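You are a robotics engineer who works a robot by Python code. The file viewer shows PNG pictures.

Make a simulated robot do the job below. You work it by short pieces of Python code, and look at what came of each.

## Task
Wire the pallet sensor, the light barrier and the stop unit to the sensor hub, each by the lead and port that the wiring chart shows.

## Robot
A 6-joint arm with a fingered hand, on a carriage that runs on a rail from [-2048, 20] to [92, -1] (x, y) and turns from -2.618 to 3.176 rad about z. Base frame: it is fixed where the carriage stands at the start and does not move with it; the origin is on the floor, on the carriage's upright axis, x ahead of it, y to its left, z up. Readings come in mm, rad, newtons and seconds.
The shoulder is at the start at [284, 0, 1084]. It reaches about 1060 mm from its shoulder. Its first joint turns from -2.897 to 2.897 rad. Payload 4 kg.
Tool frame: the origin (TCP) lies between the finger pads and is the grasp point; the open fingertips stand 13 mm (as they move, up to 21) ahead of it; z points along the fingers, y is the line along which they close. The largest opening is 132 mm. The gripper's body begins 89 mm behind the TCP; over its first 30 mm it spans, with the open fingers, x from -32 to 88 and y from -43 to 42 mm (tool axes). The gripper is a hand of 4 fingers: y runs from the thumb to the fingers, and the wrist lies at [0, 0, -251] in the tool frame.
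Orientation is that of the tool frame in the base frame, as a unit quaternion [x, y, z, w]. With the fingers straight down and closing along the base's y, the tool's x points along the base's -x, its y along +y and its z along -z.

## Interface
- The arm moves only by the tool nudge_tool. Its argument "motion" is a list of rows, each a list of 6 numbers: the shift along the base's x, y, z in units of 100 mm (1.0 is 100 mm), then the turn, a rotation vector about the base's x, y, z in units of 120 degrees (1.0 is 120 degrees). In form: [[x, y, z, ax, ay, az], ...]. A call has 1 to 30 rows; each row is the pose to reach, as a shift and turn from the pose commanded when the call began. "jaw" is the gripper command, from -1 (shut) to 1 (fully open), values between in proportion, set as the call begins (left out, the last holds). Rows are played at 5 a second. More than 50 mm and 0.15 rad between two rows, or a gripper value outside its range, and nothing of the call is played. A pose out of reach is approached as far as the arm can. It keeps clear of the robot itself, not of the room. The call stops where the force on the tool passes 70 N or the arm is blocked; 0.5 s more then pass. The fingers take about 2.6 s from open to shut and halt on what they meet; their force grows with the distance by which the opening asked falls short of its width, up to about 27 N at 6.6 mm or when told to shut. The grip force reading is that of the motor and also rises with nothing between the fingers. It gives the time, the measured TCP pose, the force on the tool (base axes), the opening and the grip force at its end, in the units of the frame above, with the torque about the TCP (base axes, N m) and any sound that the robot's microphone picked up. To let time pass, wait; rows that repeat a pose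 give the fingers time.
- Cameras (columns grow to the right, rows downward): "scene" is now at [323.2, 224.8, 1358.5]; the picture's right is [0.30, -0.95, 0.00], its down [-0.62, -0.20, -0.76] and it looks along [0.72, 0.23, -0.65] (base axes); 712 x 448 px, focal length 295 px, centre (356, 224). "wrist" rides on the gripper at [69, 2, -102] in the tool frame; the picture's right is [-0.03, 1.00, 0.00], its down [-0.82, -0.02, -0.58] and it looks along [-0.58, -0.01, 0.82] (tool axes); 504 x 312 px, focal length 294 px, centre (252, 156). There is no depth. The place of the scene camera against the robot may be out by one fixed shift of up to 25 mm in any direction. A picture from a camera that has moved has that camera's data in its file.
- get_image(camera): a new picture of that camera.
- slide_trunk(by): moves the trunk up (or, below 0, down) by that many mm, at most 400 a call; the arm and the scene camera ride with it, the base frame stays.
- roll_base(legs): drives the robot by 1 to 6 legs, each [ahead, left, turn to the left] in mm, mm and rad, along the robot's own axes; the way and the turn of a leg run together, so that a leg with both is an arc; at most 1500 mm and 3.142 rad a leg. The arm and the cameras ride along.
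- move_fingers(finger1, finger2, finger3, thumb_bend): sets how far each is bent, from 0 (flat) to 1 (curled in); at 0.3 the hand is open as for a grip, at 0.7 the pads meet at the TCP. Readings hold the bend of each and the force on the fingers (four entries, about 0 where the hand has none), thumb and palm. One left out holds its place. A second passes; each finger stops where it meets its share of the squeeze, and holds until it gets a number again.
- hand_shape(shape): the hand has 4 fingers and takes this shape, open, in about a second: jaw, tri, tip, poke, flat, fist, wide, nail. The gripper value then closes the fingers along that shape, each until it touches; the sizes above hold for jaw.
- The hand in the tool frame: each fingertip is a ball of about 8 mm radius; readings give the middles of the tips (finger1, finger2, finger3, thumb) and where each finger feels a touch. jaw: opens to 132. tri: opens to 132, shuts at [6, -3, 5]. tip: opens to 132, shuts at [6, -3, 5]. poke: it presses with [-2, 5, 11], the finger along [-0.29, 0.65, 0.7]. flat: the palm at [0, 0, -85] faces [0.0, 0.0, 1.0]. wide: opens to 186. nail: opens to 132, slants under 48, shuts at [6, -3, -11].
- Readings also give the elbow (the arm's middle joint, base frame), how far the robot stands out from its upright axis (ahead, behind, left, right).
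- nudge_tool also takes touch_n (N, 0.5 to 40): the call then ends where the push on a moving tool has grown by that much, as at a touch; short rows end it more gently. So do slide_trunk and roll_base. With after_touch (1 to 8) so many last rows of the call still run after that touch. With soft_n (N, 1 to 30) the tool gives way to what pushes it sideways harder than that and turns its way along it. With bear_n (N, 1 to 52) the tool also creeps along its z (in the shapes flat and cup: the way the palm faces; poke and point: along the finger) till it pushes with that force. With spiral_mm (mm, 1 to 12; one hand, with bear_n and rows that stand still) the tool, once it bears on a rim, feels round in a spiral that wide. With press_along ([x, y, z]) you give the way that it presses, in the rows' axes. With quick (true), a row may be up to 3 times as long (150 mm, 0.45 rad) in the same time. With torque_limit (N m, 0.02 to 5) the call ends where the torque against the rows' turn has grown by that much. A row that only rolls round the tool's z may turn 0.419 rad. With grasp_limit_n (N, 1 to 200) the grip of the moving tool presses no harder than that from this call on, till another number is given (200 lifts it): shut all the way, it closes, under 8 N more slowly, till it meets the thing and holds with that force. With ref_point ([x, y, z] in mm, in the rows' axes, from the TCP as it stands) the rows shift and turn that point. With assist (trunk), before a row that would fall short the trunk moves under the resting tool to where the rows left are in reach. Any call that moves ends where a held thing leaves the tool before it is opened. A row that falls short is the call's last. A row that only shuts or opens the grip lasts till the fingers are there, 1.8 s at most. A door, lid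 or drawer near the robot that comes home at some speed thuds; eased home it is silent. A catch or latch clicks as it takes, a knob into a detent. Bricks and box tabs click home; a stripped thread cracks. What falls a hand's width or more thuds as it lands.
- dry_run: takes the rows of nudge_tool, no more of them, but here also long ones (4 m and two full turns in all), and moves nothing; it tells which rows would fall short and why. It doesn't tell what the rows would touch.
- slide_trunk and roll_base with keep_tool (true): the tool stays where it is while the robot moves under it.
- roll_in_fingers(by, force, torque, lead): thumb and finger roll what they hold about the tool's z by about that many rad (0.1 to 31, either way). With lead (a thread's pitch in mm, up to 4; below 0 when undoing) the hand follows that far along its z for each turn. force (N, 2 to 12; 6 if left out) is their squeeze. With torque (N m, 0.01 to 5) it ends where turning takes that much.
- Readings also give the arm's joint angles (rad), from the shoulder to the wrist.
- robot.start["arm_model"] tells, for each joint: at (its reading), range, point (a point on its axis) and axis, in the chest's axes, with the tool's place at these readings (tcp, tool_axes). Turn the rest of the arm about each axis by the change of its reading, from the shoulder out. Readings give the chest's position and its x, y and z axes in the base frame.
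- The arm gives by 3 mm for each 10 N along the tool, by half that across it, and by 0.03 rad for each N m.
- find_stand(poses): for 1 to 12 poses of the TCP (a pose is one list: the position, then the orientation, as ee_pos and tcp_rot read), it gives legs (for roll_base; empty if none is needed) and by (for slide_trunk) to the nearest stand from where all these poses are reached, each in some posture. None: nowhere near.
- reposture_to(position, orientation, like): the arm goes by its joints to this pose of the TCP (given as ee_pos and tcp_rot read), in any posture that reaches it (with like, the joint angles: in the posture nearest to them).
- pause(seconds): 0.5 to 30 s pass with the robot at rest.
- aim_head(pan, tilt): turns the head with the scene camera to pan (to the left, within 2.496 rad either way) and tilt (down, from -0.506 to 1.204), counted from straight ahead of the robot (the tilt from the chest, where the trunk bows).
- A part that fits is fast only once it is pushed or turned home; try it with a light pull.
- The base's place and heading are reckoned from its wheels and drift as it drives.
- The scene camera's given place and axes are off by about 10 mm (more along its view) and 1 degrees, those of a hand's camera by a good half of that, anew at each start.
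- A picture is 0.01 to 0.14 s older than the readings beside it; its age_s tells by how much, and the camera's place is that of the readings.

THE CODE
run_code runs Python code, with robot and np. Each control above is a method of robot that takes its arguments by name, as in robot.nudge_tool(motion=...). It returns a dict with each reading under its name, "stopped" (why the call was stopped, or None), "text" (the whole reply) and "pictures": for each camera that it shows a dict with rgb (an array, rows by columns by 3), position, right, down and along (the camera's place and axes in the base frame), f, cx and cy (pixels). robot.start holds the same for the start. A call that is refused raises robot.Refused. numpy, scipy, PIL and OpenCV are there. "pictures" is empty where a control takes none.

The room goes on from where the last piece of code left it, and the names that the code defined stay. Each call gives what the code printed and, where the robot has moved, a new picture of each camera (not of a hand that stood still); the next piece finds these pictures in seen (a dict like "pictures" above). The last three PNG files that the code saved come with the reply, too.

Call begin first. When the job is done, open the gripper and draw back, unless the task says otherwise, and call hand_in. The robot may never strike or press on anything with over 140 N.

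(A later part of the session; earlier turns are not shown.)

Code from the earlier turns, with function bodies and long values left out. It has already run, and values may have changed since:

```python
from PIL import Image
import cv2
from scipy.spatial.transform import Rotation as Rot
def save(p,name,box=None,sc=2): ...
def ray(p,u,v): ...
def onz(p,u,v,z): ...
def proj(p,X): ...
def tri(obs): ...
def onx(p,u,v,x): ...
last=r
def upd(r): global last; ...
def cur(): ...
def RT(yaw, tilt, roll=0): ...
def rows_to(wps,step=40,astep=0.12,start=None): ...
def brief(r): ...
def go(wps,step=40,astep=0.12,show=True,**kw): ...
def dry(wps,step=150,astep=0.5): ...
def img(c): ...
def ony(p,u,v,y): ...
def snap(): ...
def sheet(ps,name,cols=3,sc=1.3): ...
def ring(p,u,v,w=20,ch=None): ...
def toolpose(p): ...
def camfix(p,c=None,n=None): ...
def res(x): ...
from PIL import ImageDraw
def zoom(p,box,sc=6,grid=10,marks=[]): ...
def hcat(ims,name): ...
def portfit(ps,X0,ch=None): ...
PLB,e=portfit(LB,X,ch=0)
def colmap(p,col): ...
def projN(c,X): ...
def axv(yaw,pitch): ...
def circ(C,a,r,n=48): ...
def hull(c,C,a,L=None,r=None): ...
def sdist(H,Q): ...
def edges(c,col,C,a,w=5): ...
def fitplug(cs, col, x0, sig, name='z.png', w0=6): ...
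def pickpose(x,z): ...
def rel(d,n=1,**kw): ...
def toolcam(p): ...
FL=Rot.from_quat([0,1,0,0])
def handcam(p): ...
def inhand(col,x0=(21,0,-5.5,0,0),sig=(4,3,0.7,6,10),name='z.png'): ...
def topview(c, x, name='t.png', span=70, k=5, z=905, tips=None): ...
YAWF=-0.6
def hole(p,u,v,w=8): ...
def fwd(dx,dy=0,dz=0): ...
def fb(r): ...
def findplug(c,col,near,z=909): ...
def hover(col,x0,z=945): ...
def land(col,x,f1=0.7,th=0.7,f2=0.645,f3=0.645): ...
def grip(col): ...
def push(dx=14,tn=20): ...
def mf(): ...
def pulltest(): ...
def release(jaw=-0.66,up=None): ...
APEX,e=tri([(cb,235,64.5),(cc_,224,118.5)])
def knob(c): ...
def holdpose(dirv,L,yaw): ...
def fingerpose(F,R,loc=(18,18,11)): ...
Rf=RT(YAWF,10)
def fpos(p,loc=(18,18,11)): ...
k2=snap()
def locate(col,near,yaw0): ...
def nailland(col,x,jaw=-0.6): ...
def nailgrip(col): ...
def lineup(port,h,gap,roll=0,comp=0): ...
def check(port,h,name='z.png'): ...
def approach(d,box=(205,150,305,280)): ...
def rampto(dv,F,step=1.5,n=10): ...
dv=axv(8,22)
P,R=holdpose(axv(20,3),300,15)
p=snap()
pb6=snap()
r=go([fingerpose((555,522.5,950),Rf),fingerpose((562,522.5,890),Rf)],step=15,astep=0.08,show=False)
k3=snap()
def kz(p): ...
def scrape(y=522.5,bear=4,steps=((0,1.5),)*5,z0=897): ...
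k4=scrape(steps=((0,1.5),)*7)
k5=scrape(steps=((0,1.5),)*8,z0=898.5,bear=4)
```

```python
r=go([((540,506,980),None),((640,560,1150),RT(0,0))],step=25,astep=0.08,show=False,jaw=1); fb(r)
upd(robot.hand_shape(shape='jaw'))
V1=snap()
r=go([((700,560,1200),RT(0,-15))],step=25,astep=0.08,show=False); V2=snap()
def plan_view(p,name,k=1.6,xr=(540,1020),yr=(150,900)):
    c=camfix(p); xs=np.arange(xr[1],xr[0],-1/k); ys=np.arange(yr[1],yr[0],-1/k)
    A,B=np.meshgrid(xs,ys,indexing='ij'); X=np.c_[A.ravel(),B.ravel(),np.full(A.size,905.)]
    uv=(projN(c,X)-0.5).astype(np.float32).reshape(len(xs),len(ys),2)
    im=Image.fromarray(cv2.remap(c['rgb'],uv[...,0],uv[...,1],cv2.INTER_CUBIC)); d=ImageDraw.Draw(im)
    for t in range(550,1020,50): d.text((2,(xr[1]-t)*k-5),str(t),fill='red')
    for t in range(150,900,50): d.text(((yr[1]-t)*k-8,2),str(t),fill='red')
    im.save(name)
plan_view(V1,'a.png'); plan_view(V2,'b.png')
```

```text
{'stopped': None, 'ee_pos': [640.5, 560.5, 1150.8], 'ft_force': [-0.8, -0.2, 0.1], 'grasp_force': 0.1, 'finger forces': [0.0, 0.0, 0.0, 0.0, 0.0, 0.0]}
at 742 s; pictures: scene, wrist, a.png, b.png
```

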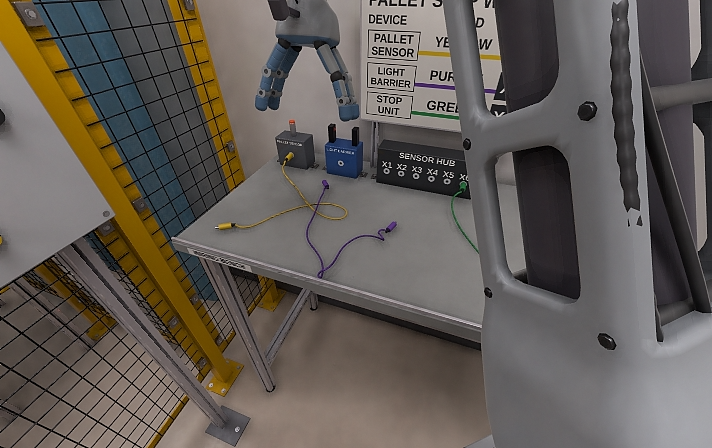

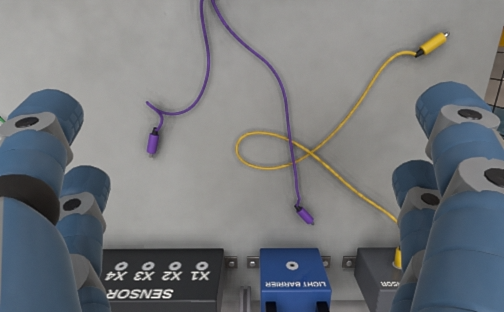

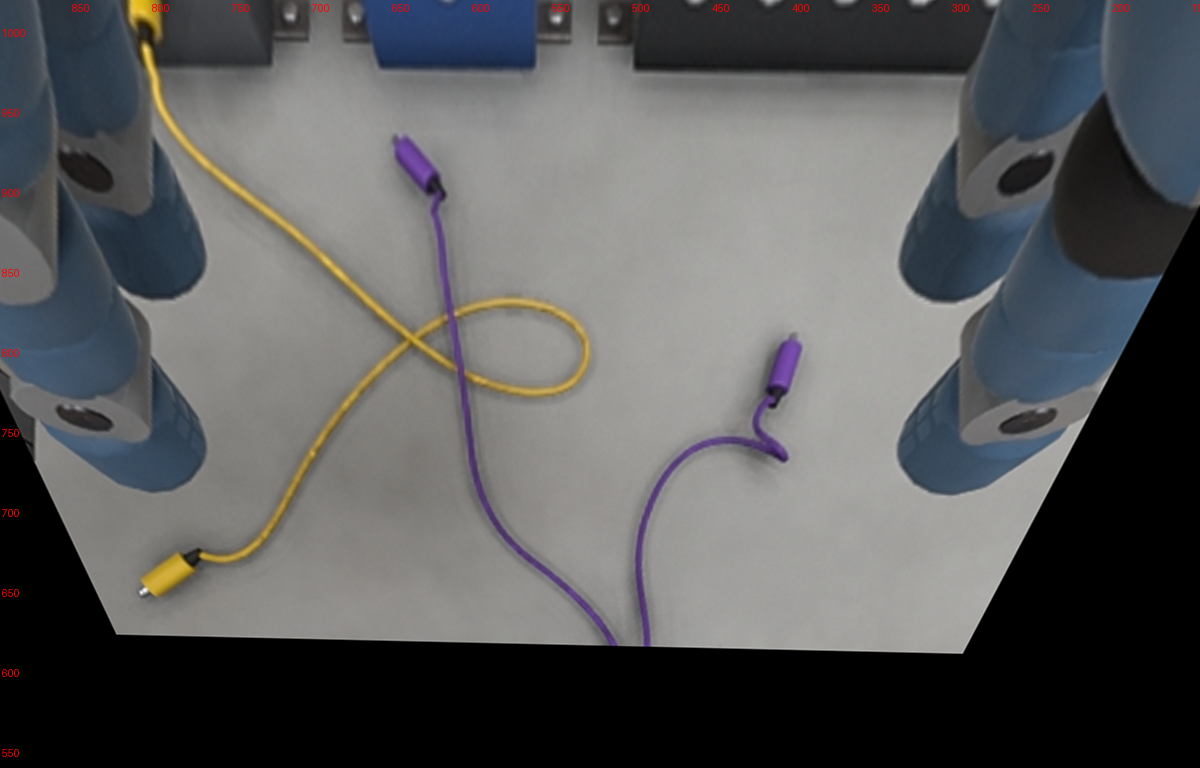

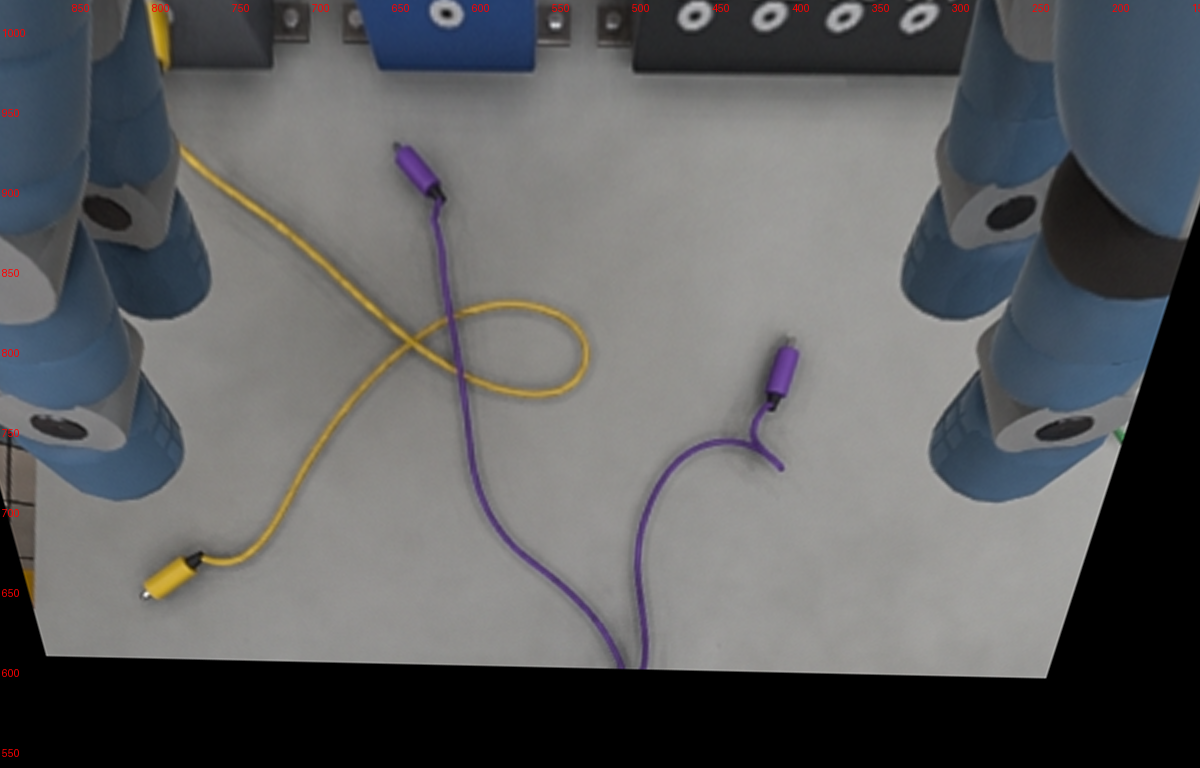

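```python
r=go([((860,610,1020),RT(38,0))],step=30,astep=0.1,show=False); fb(r)
upd(robot.move_fingers(finger1=0.4,thumb_bend=0.4,finger2=0.55,finger3=0.55))
x=locate('p',np.array([914,640,909]),38)
x=hover('p',x)
```

```text
{'stopped': None, 'ee_pos': [862.3, 611.6, 1021.5], 'ft_force': [1.0, 0.6, -0.4], 'grasp_force': 0.0, 'finger forces': [0.1, 0.0, 0.0, 0.0, 0.1, 0.0]}
plug [912.62, 639.2, 908.95, 40.35, 0.0] sd [0.24, 0.19, 0.3, 0.62, 0.1] n [52] rms px 0.21
plug [911.39, 639.97, 908.79, 40.29, 0.01] sd [0.21, 0.17, 0.29, 0.32, 0.1] n [78] rms px 0.23
[0.024, 0.969, 0.0, 0.963, 0.003, 1.204, -1.621]
at 749 s; pictures: scene, wrist, z.png, t.png
```

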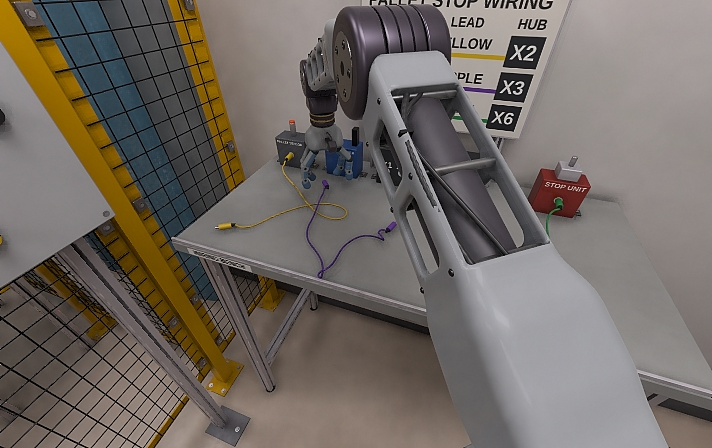

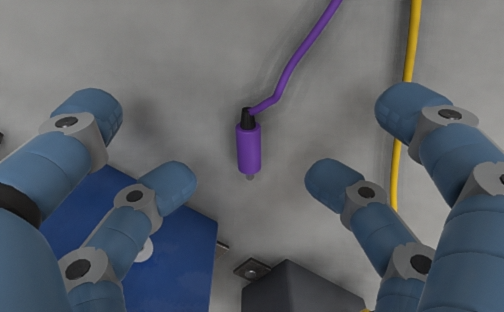

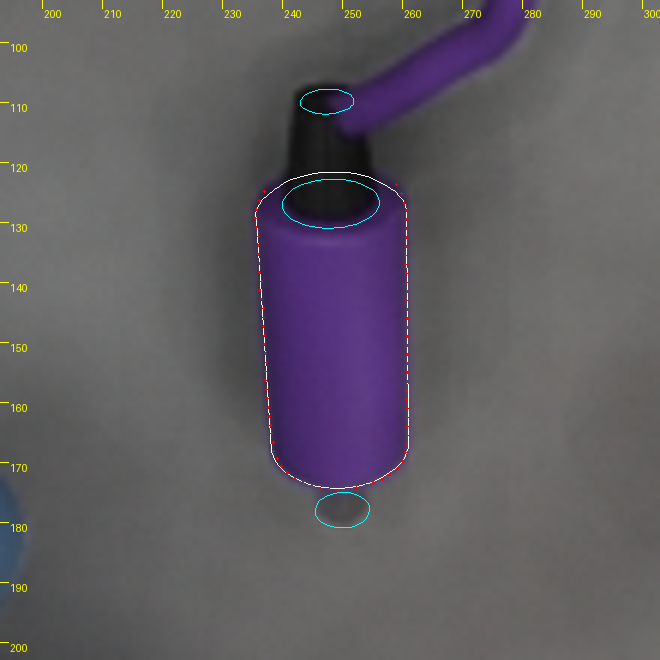

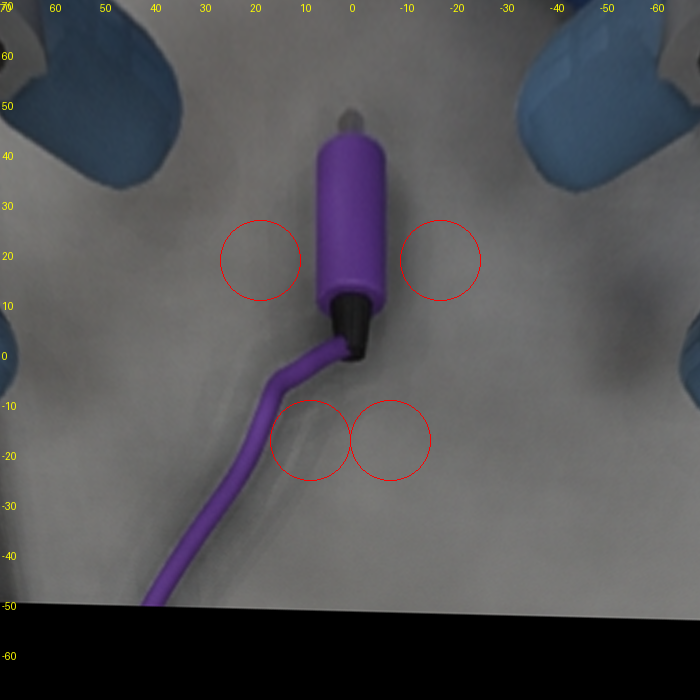

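```python
r=rel([0,0,0],6,jaw=-0.2)
upd(robot.move_fingers(finger1=0.55,thumb_bend=0.55))
r=rel([-25,-10,10],3)
r,h=nailland('p',x,jaw=-0.28)
if r['ee_pos'][2]<901 and abs(h[1])<2.5:
    r=rel([0,0,0],8,jaw=-0.62,bear_n=1); fb(r)
    H=nailgrip('p')
```

```text
[[18.9, 32.3, -11.3], [-17.8, 32.1, -10.8], [-17.4, -32.3, -10.4], [17.5, -31.7, -10.2]]
{'stopped': "stopped in row 13: the force on the tool changed by as much as was asked; the commanded pose now lies on the row's line, as far along as the tool got", 'ee_pos': [895.8, 627.9, 898.9], 'ft_force': [0.8, 0.7, 1.5], 'grasp_force': 0.0, 'finger forces': [0.2, 0.0, 0.2, 0.1, 0.0, 0.1]}
   > stopped in row 13 the force on the tool changed by as much as was asked; the commanded pose now lies on the row's line, as far along as the tool got
None
plug [17.93, -0.97, 12.07, -0.15, 0.02] sd [0.35, 0.03, 0.29, 0.2, 0.1] n [100] rms px 0.2
{'stopped': None, 'ee_pos': [895.8, 627.5, 896.4], 'ft_force': [0.5, 0.0, 0.3], 'mean force': [0.14, -0.18, 1.17], 'grasp_force': 0.1, 'finger forces': [0.2, 0.0, 0.0, 0.0, 0.6, 0.0]}
{'stopped': None, 'ee_pos': [895.8, 627.6, 896.3], 'ft_force': [-1.6, -0.8, 4.3], 'mean force': [-0.01, -0.14, 3.51], 'grasp_force': 0.1, 'finger forces': [1.2, 0.2, 0.3, 0.0, 2.6, 0.1]}
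{'stopped': None, 'ee_pos': [896.3, 627.1, 897.8], 'ft_force': [0.8, 1.1, 1.9], 'mean force': [0.08, -0.26, 4.69], 'grasp_force': 26.9, 'finger forces': [0.0, 10.4, 10.5, 0.0, 0.0, 0.1]}
[[18.4, 5.1, -10.1], [-18.8, 12.3, -13.4], [-18.4, -12.9, -12.7], [18.3, -4.6, -10.2]] [None, [-19.0, 7.3, -12.2], [-18.2, -7.3, -13.5], None]
{'stopped': None, 'ee_pos': [896.1, 626.7, 908.6], 'ft_force': [-0.3, 0.4, -0.1], 'grasp_force': 27.4, 'finger forces': [0.0, 21.8, 21.9, 0.0, 0.0, 0.0]}
[[18.1, 4.6, -10.6], [-18.5, 11.2, -12.8], [-17.9, -12.6, -13.0], [19.1, -5.1, -10.9]] [None, [-18.4, 6.8, -13.1], [-17.6, -6.3, -12.7], None]
plug [15.89, 0.48, 16.22, 6.5, 0.01] sd [0.38, 0.05, 0.32, 0.3, 0.1] n [51] rms px 0.31
at 772 s; pictures: scene, wrist, a.png, z.png
```

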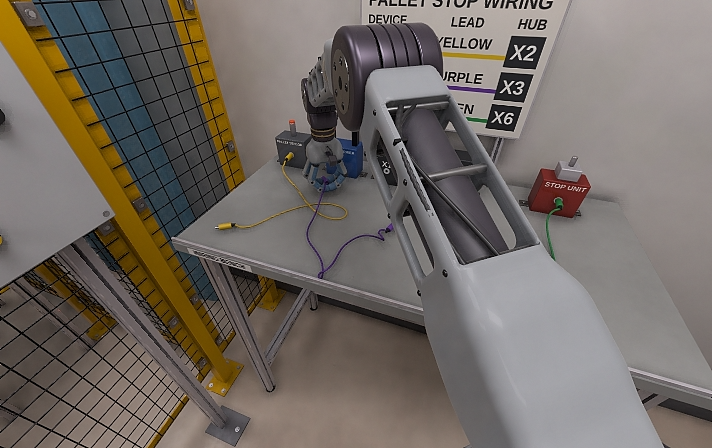

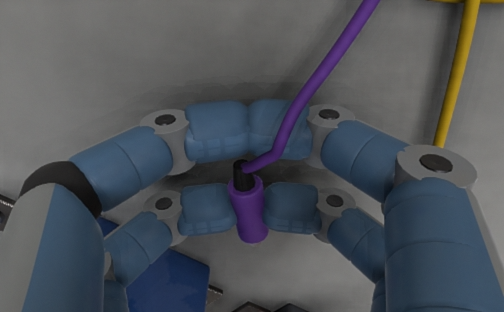

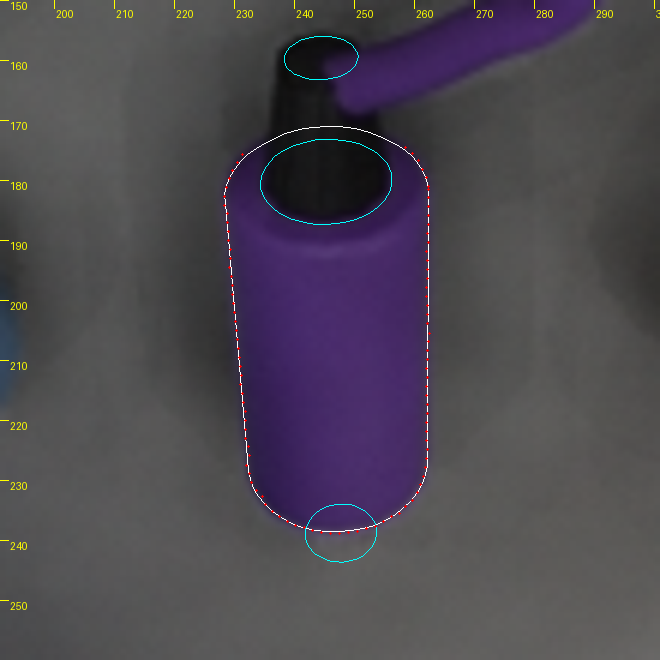

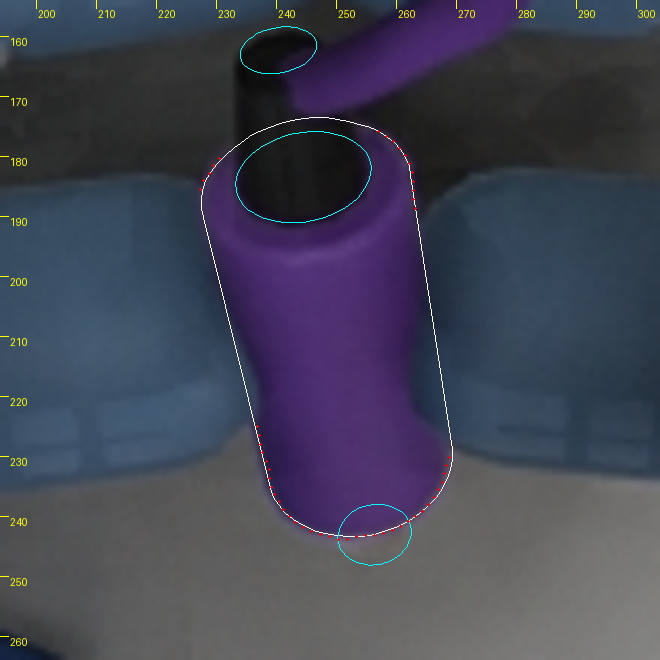

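```python
r=rel([0,0,-16],12,touch_n=2); fb(r)
r=rel([0,0,0],5,jaw=-0.68); fb(r)
r=rel(-4.5*axv(x[3],0)+[0,0,0.5],4); fb(r)
h,p=inhand('p',x0=(22,0,12.5,5,0),sig=(4,3,3,15,0.1),name='a.png')
H=nailgrip('p')
```

```text
{'stopped': "stopped in row 11: the force on the tool changed by as much as was asked; the commanded pose now lies on the row's line, as far along as the tool got", 'ee_pos': [896.0, 627.3, 897.7], 'ft_force': [0.1, -0.6, 1.0], 'grasp_force': 27.1, 'finger forces': [0.0, 21.8, 22.0, 0.1, 0.0, 0.1]}
   > stopped in row 11 the force on the tool changed by as much as was asked; the commanded pose now lies on the row's line, as far along as the tool got
{'stopped': None, 'ee_pos': [896.0, 627.3, 897.9], 'ft_force': [0.7, 0.0, 1.5], 'mean force': [0.02, 0.1, 0.76], 'grasp_force': 0.0, 'finger forces': [0.7, 0.0, 0.1, 0.0, 0.1, 0.0]}
{'stopped': None, 'ee_pos': [893.5, 623.9, 897.6], 'ft_force': [-0.2, 0.4, 0.1], 'grasp_force': 0.1, 'finger forces': [0.6, 0.0, 0.0, 0.0, 0.1, 0.0]}
plug [15.38, 4.6, 12.96, -2.07, 0.01] sd [0.32, 0.03, 0.28, 0.22, 0.1] n [98] rms px 0.31
{'stopped': None, 'ee_pos': [893.1, 623.7, 897.2], 'ft_force': [0.0, -1.0, 4.1], 'mean force': [0.12, -0.12, 3.89], 'grasp_force': 0.1, 'finger forces': [1.5, 0.4, 1.1, 0.0, 1.2, 0.1]}
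{'stopped': None, 'ee_pos': [892.9, 624.3, 898.2], 'ft_force': [-1.8, -0.5, 3.5], 'mean force': [-0.21, -0.39, 4.83], 'grasp_force': 27.2, 'finger forces': [0.0, 6.3, 6.4, 0.0, 0.0, 0.0]}
[[18.1, 5.7, -9.0], [-18.0, 12.7, -12.1], [-17.9, -13.3, -12.4], [18.3, -5.6, -9.9]] [None, [-18.9, 7.4, -11.8], [-17.3, -7.3, -12.6], None]
{'stopped': None, 'ee_pos': [893.5, 624.8, 910.3], 'ft_force': [0.0, 0.1, 0.3], 'grasp_force': 26.8, 'finger forces': [0.0, 22.1, 22.3, 0.0, 0.1, 0.0]}
[[17.9, 3.6, -10.2], [-17.9, 10.9, -13.6], [-18.0, -12.2, -13.1], [18.4, -5.8, -10.9]] [None, [-18.3, 7.7, -12.7], [-18.3, -7.7, -11.9], None]
plug [14.27, 0.65, 16.9, 4.02, 0.01] sd [0.34, 0.05, 0.3, 0.27, 0.1] n [53] rms px 0.32
at 784 s; pictures: scene, wrist, a.png, z.png
```

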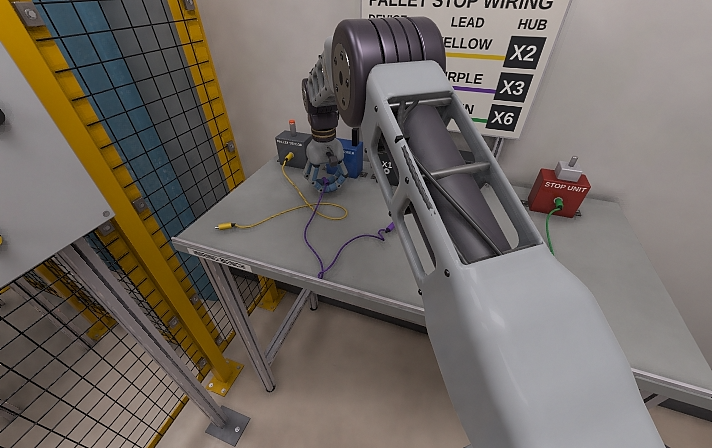

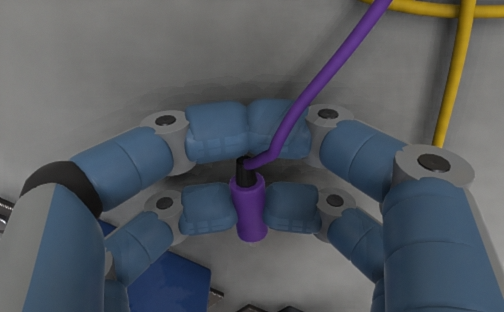

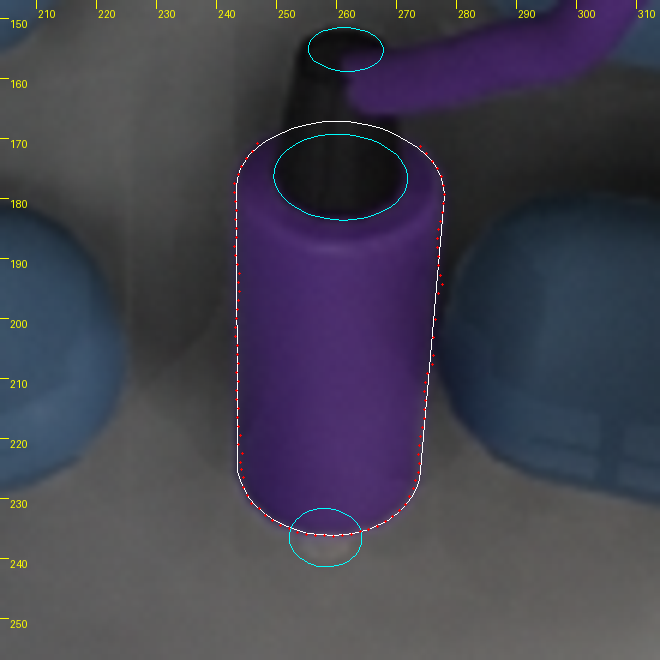

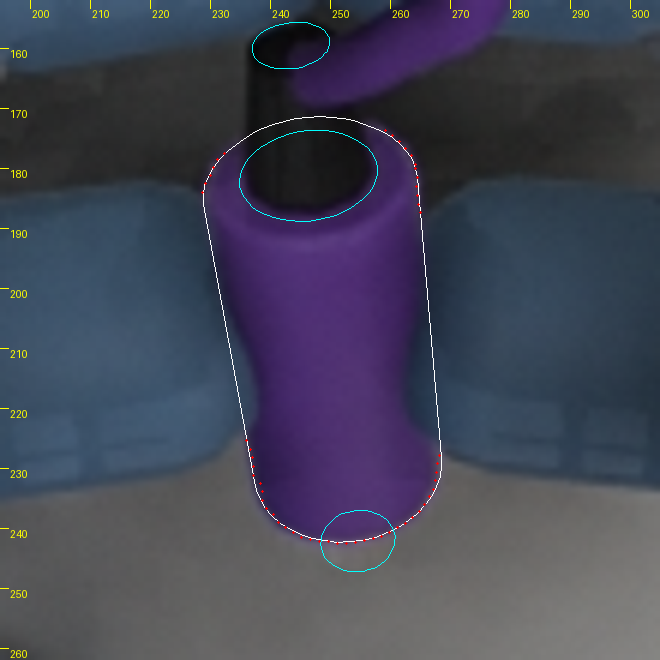

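```python
r=go([((880,610,915),RT(10,0))],step=6,astep=0.04,show=False); fb(r)
r=rel([0,0,-21],14,touch_n=2); fb(r)
r=rel([0,0,0.7],1)
r=rel([0,0,0],8,jaw=-0.27); fb(r)
p=img('wrist'); save(p,'b.png')
r=rel([0,0,10],5); 
```

```text
{'stopped': None, 'ee_pos': [878.5, 609.8, 913.8], 'ft_force': [1.1, 0.1, -0.1], 'grasp_force': 27.0, 'finger forces': [0.0, 22.3, 22.4, 0.0, 0.0, 0.0]}
{'stopped': "stopped in row 14: the force on the tool changed by as much as was asked; the commanded pose now lies on the row's line, as far along as the tool got", 'ee_pos': [880.0, 609.1, 897.8], 'ft_force': [-0.8, -0.5, 0.8], 'grasp_force': 26.9, 'finger forces': [0.0, 22.2, 22.1, 0.0, 0.1, 0.0]}
   > stopped in row 14 the force on the tool changed by as much as was asked; the commanded pose now lies on the row's line, as far along as the tool got
{'stopped': None, 'ee_pos': [879.6, 610.3, 897.6], 'ft_force': [-0.5, 0.1, 0.1], 'mean force': [-0.02, 0.09, 0.41], 'grasp_force': 0.1, 'finger forces': [0.0, 0.1, 0.0, 0.0, 0.1, 0.0]}
at 795 s; pictures: scene, wrist, b.png
```

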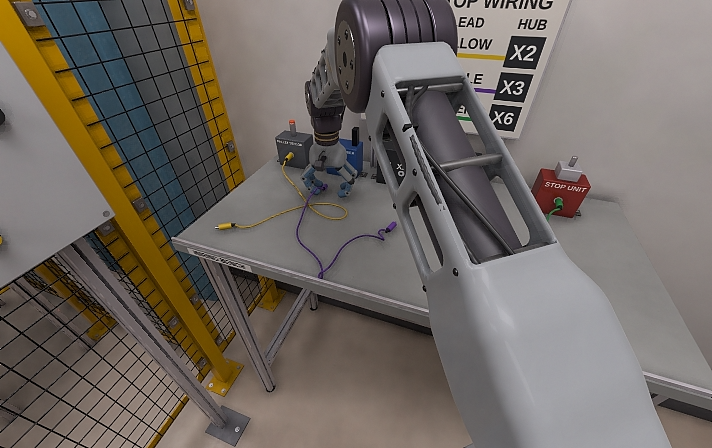

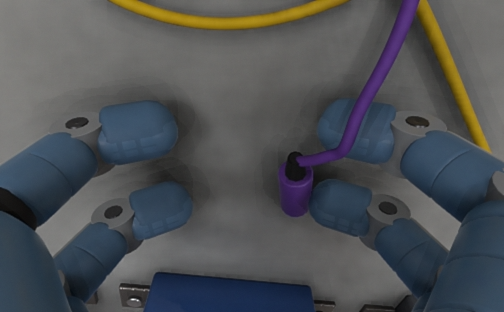

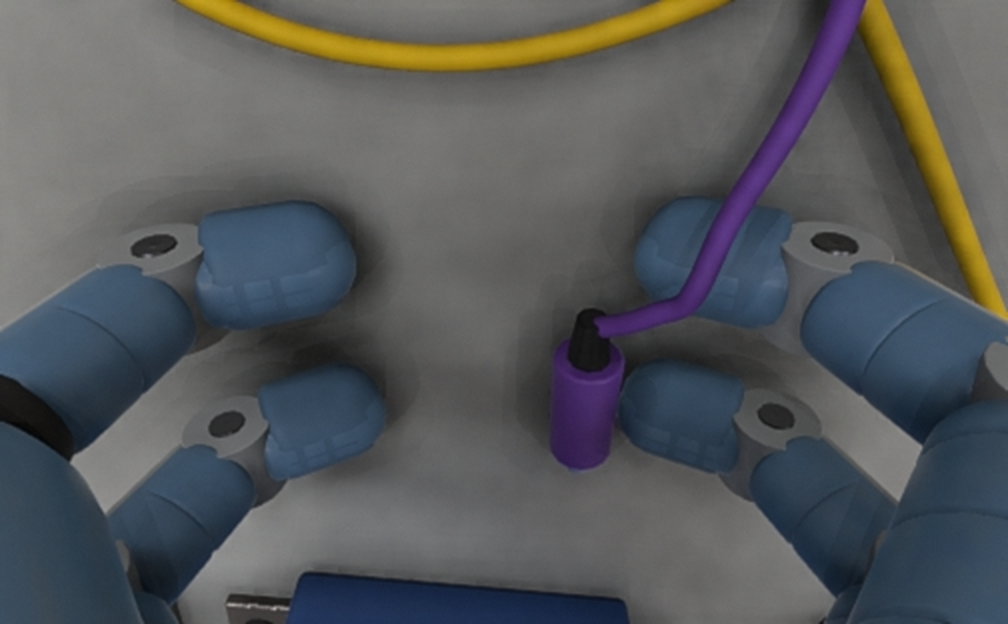

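```python
r=rel([-5,-8,14],4,jaw=-0.1); fb(r); print(r['fingertips'])
r=rel([0,-14,0],8,jaw=0.5); fb(r); print(r['fingertips'])
```

```text
{'stopped': None, 'ee_pos': [873.9, 600.9, 921.1], 'ft_force': [0.8, -0.4, -1.1], 'grasp_force': 0.1, 'finger forces': [0.1, 0.0, 0.0, 0.0, 0.0, 0.1]}
[[18.2, 38.1, -3.5], [-17.5, 37.2, -3.3], [-18.6, -37.7, -3.2], [18.5, -36.9, -3.6]]
{'stopped': None, 'ee_pos': [874.3, 586.6, 922.0], 'ft_force': [-0.6, -0.2, 0.2], 'grasp_force': 0.2, 'finger forces': [0.0, 0.0, 0.1, 0.0, 0.0, 0.1]}
[[18.5, 57.0, 5.1], [-17.7, 57.3, 6.4], [-17.7, -56.9, 4.5], [19.8, -56.6, 5.0]]
at 798 s; pictures: scene, wrist
```

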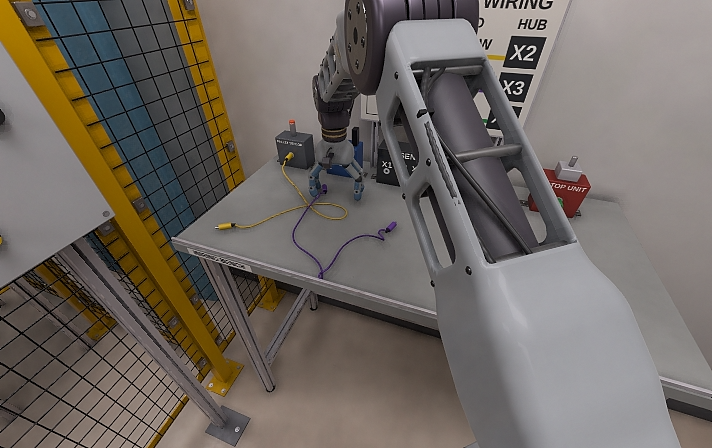

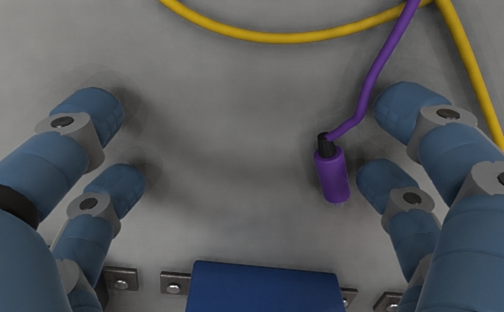

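```python
r=rel([0,6,30],3)
upd(robot.hand_shape(shape='jaw'))
upd(robot.move_fingers(finger1=0.4,thumb_bend=0.4,finger2=0.5,finger3=0.5))
r=rel([-10,25,0],2)
x=locate('p',np.array([887,627,909]),25)
S_BACK=5.0
x=hover('p',x)
```

```text
plug [889.71, 632.18, 909.08, 27.5, 0.01] sd [0.26, 0.1, 0.3, 0.35, 0.1] n [75] rms px 0.25
plug [889.36, 631.86, 908.96, 27.58, 0.01] sd [0.31, 0.15, 0.39, 0.32, 0.1] n [77] rms px 0.27
[0.005, 0.906, 0.0, 1.089, -0.002, 1.148, -1.374]
at 804 s; pictures: scene, wrist, z.png, t.png
```

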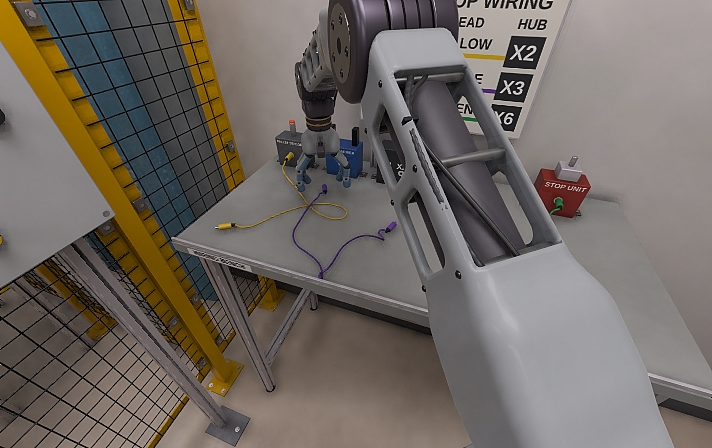

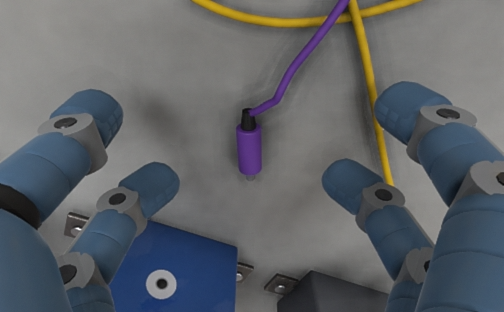

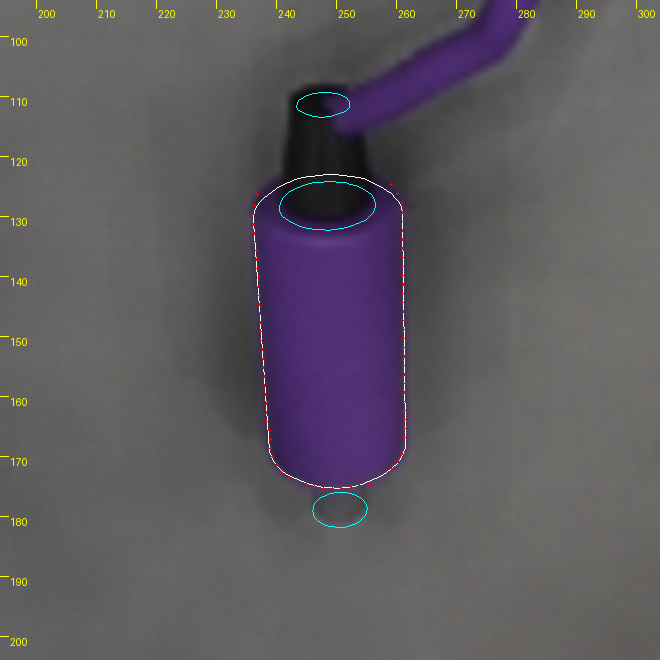

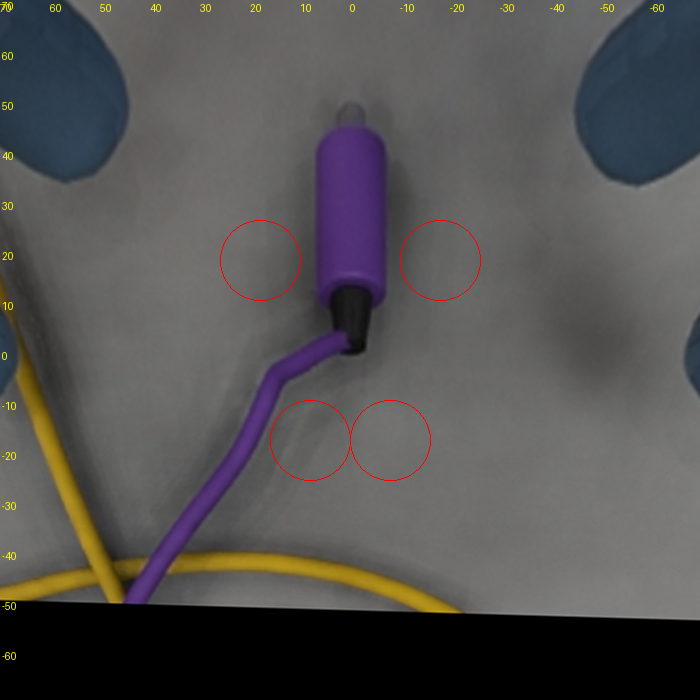

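```python
S_BACK=4.0
def pickpose(x,z,tilt=0): 
    a=axv(x[3],0); P=np.array(x[:3])-a*(18+S_BACK); P[2]=z; return P,RT(x[3],PT)
PT=-1.5
r,h=land('p',x)
if r['ee_pos'][2]<916.5 and abs(h[1])<2: H=grip('p')
print(last['fingertips'],last.get('touch'))
```

```text
[[18.0, 7.1, 5.1], [-18.1, 17.9, 5.1], [-17.9, -17.7, 6.3], [17.6, -7.2, 5.1]]
{'stopped': "stopped in row 14: the force on the tool changed by as much as was asked; the commanded pose now lies on the row's line, as far along as the tool got", 'ee_pos': [871.0, 621.2, 915.7], 'ft_force': [-0.3, -0.5, 1.9], 'grasp_force': 1.2, 'finger forces': [0.1, 1.2, 0.9, 0.0, 0.1, 0.0]}
   > stopped in row 14 the force on the tool changed by as much as was asked; the commanded pose now lies on the row's line, as far along as the tool got
plug [20.09, 1.72, -3.1, 2.09, 0.02] sd [0.45, 0.04, 0.42, 0.25, 0.1] n [92] rms px 0.26
{'stopped': None, 'ee_pos': [870.0, 622.1, 915.3], 'ft_force': [0.2, 0.0, 3.5], 'mean force': [0.45, -0.57, 4.33], 'grasp_force': 2.3, 'finger forces': [0.0, 2.6, 0.9, 0.0, 0.1, 0.0]}
[None, [-23.3, 16.3, 14.1], [-23.5, -19.4, 14.2], None]
{'stopped': None, 'ee_pos': [869.5, 622.0, 915.4], 'ft_force': [0.0, -0.2, 6.5], 'mean force': [-0.24, -0.02, 5.21], 'grasp_force': 27.1, 'finger forces': [0.0, 22.4, 23.7, 0.1, 0.0, 0.0]}
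[[18.5, 5.9, 6.4], [-18.3, 10.1, 4.1], [-17.8, -12.3, 4.2], [18.6, -3.2, 6.0]] [None, [-17.5, 6.3, 5.9], [-19.0, -7.2, 5.9], None]
plug [22.28, -0.38, -4.91, -2.37, 0.03] sd [0.2, 0.12, 0.15, 0.62, 0.11] n [43] rms px 0.57
{'stopped': None, 'ee_pos': [869.9, 622.2, 920.4], 'ft_force': [0.0, 0.3, 0.6], 'grasp_force': 27.2, 'finger forces': [0.1, 21.4, 22.6, 0.0, 0.1, 0.0]}
plug [22.03, -0.28, -4.93, -2.07, 0.03] sd [0.19, 0.09, 0.14, 0.49, 0.11] n [45] rms px 0.56
[[18.5, 5.9, 6.4], [-18.3, 10.1, 4.1], [-17.8, -12.3, 4.2], [18.6, -3.2, 6.0]] [None, [-17.8, 6.6, 5.7], [-19.1, -6.8, 4.8], None]
at 818 s; pictures: scene, wrist, a.png, z.png
```

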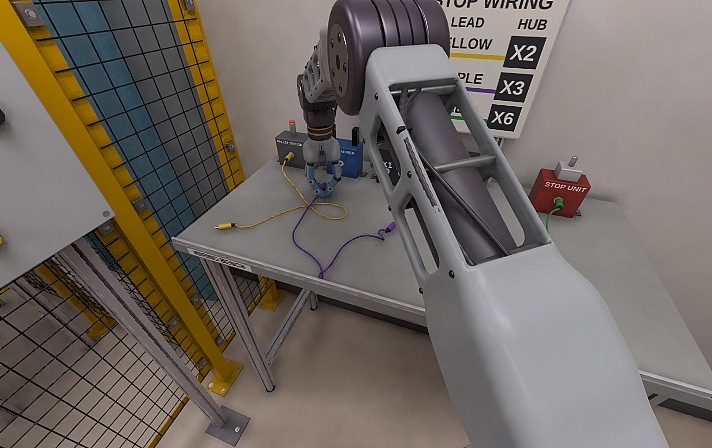

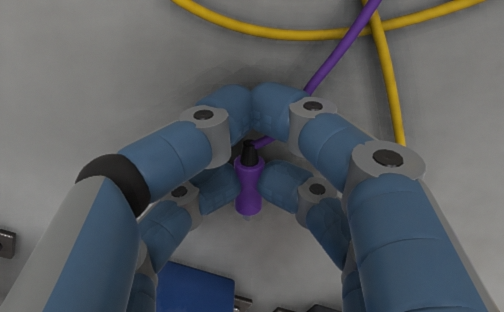

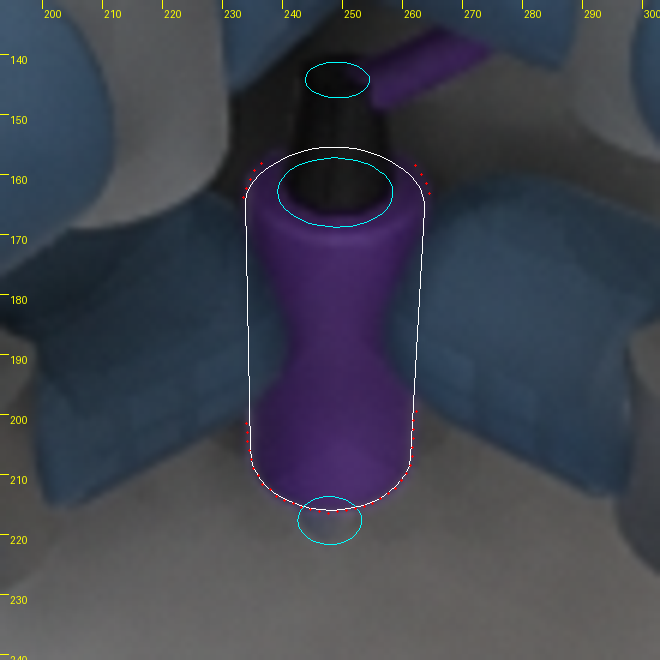

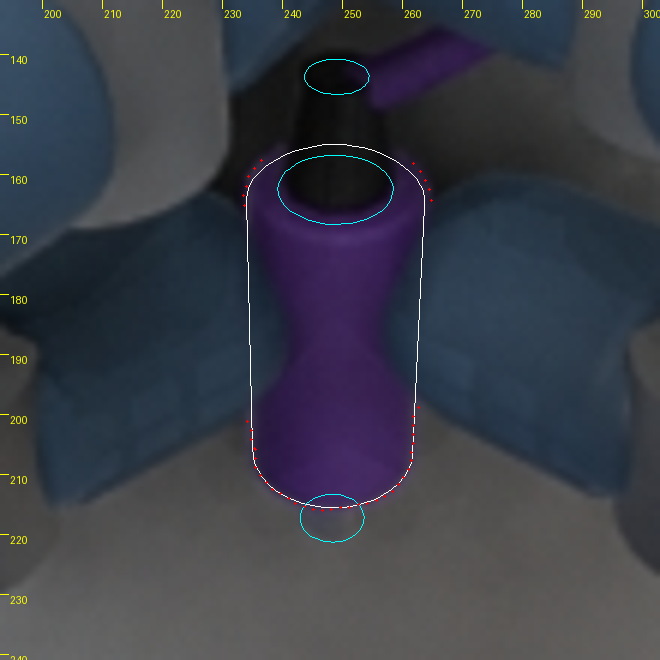

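```python
def lineup(port,h,gap,roll=0,comp=0,tilt=0):
    Rh=Rot.from_euler('z',YAWF,degrees=True)*Rot.from_euler('x',roll,degrees=True)*Rot.from_euler('z',-comp,degrees=True)*Rot.from_euler('y',-tilt,degrees=True)
    tip=np.array(h[:3])+axv(h[3],h[4])*23
    return np.array(port)-axv(YAWF,0)*gap-Rh.apply(tip),Rh*FL
r=go([((875,620,945),None),lineup(PLB,H,40,0,-1.5,-1.5)],step=8,astep=0.05,show=False); fb(r); print(r['fingertips'],r.get('touch'))
H,p=inhand('p',x0=(22,0,-5.1,-2,1.5),sig=(4,3,0.1,6,0.1),name='a.png')
r=go([lineup(PLB,H,18,0,-1.5,-1.5)],step=8,show=False)
d=check(PLB,H)
```

```text
{'stopped': None, 'ee_pos': [893.7, 616.5, 953.3], 'ft_force': [-0.2, 0.2, -0.3], 'grasp_force': 26.9, 'finger forces': [0.1, 21.4, 22.5, 0.0, 0.0, 0.0]}
[[18.5, 5.9, 6.4], [-18.3, 10.1, 4.1], [-17.8, -12.3, 4.2], [18.6, -3.2, 6.0]] [None, [-18.5, 5.9, 5.8], [-19.0, -6.8, 5.6], None]
plug [22.0, -0.22, -5.07, -2.47, 1.51] sd [0.21, 0.06, 0.11, 0.33, 0.1] n [33] rms px 0.35
pred 249.2 241.9 seen 248.1 242.5 area 84 port [977.7 615.4 947.5] tip [959.8 615.7 947.6] tip->port [17.8 -0.  -0.1] euler [-0.   1.6  1. ]
at 824 s; pictures: scene, wrist, a.png, z.png
```

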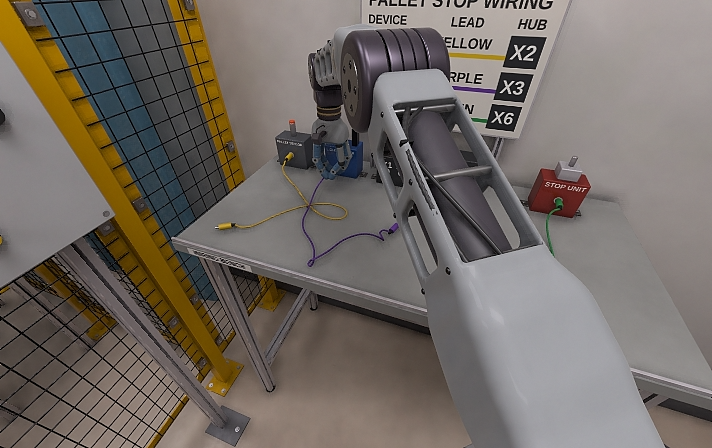

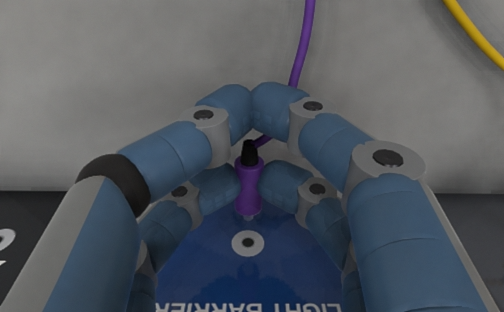

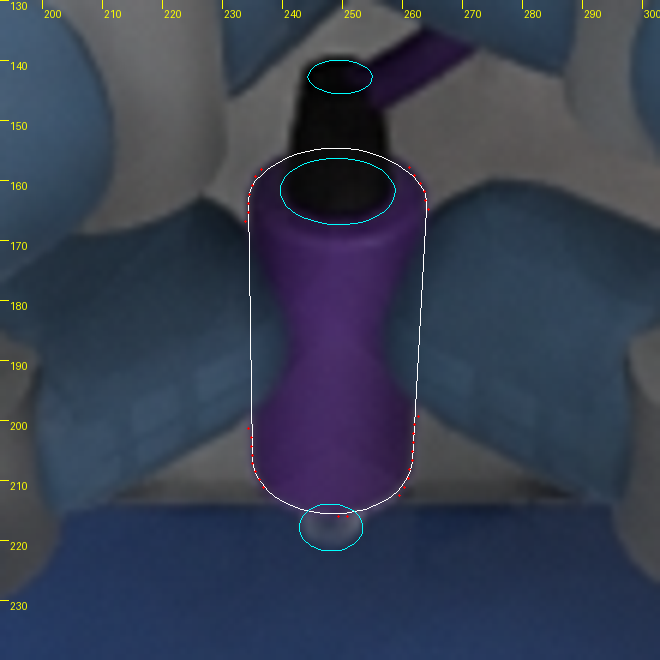

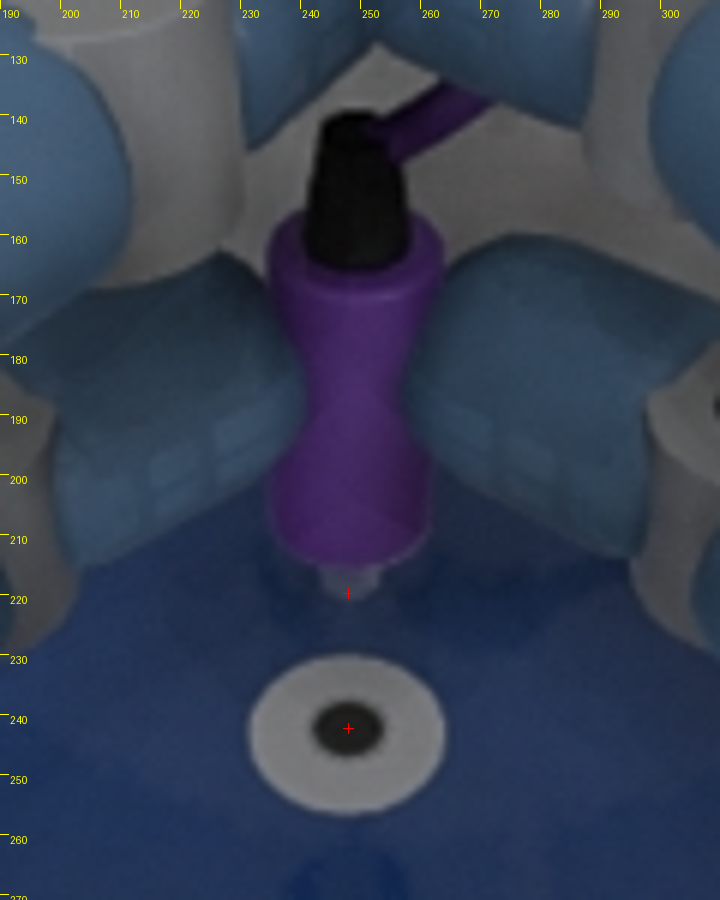

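```python
JB=(200,125,300,255)
p2=approach(d,JB)
```

```text
{'stopped': None, 'ee_pos': [928.0, 617.4, 952.5], 'ft_force': [-1.1, 0.2, -0.5], 'grasp_force': 27.1, 'finger forces': [0.0, 21.3, 22.5, 0.0, 0.1, 0.0]}
{'stopped': "stopped in row 15: the force on the tool changed by as much as was asked; the commanded pose now lies on the row's line, as far along as the tool got", 'ee_pos': [934.9, 615.8, 954.0], 'ft_force': [-0.4, 0.7, 0.7], 'grasp_force': 27.0, 'finger forces': [0.0, 21.5, 22.7, 0.0, 0.0, 0.1]}
   > stopped in row 15 the force on the tool changed by as much as was asked; the commanded pose now lies on the row's line, as far along as the tool got
[-0.02, -0.27, -0.21] [None, [-17.3, 6.7, 6.2], [-19.1, -7.0, 5.1], None]
at 829 s; pictures: scene, wrist, z.png
```

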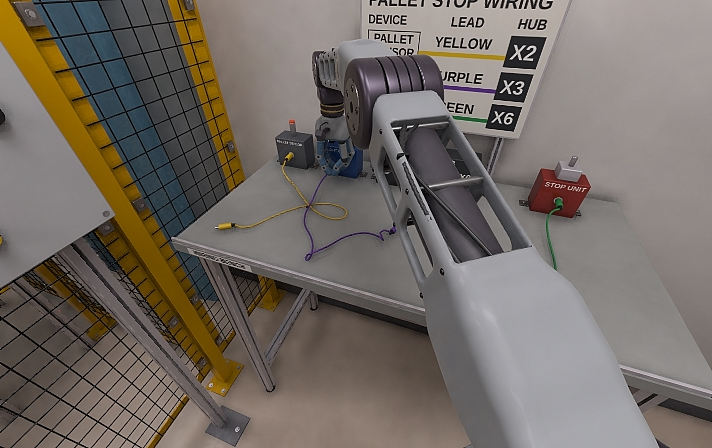

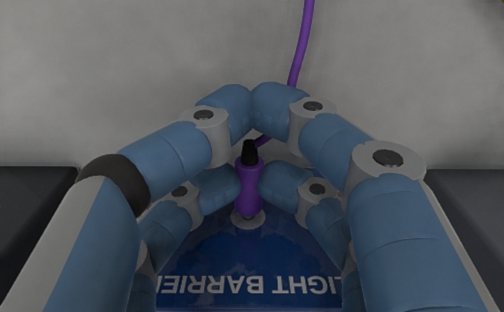

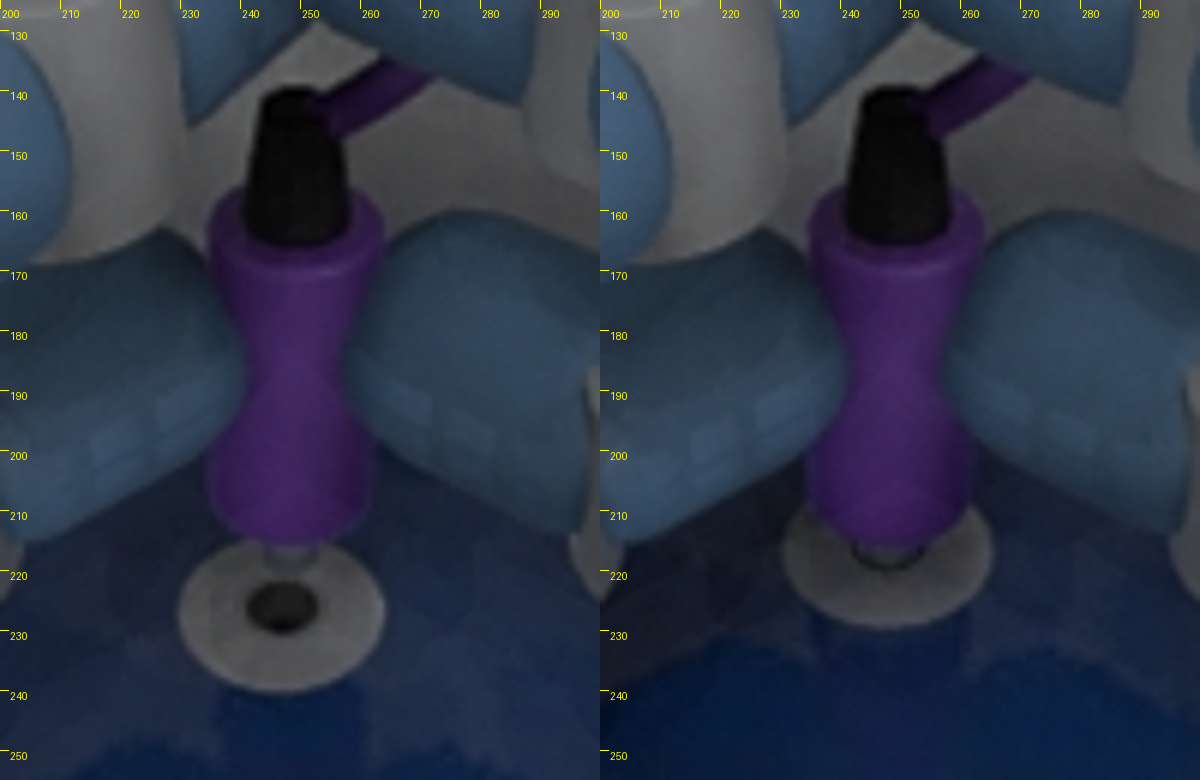

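```python
p3=push(14.5); print(last.get('touch'),last['finger forces'])
hcat([zoom(q,JB,sc=6) for q in (p2,p3)],'z.png')
```

```text
{'stopped': "stopped in row 29: the force on the tool changed by as much as was asked; the commanded pose now lies on the row's line, as far along as the tool got", 'ee_pos': [941.6, 616.2, 953.6], 'ft_force': [-7.2, -2.1, 1.8], 'grasp_force': 27.0, 'finger forces': [0.0, 21.2, 25.2, 0.0, 0.0, 0.0]}
   > heard snap
   > stopped in row 29 the force on the tool changed by as much as was asked; the commanded pose now lies on the row's line, as far along as the tool got
[-7.01, -3.41, 1.64] None
[None, [-18.3, 4.8, 6.2], [-18.9, -8.1, 6.2], None] [0.0, 20.4, 25.8, 0.0, 0.0, 0.0]
at 836 s; pictures: scene, wrist, z.png
```

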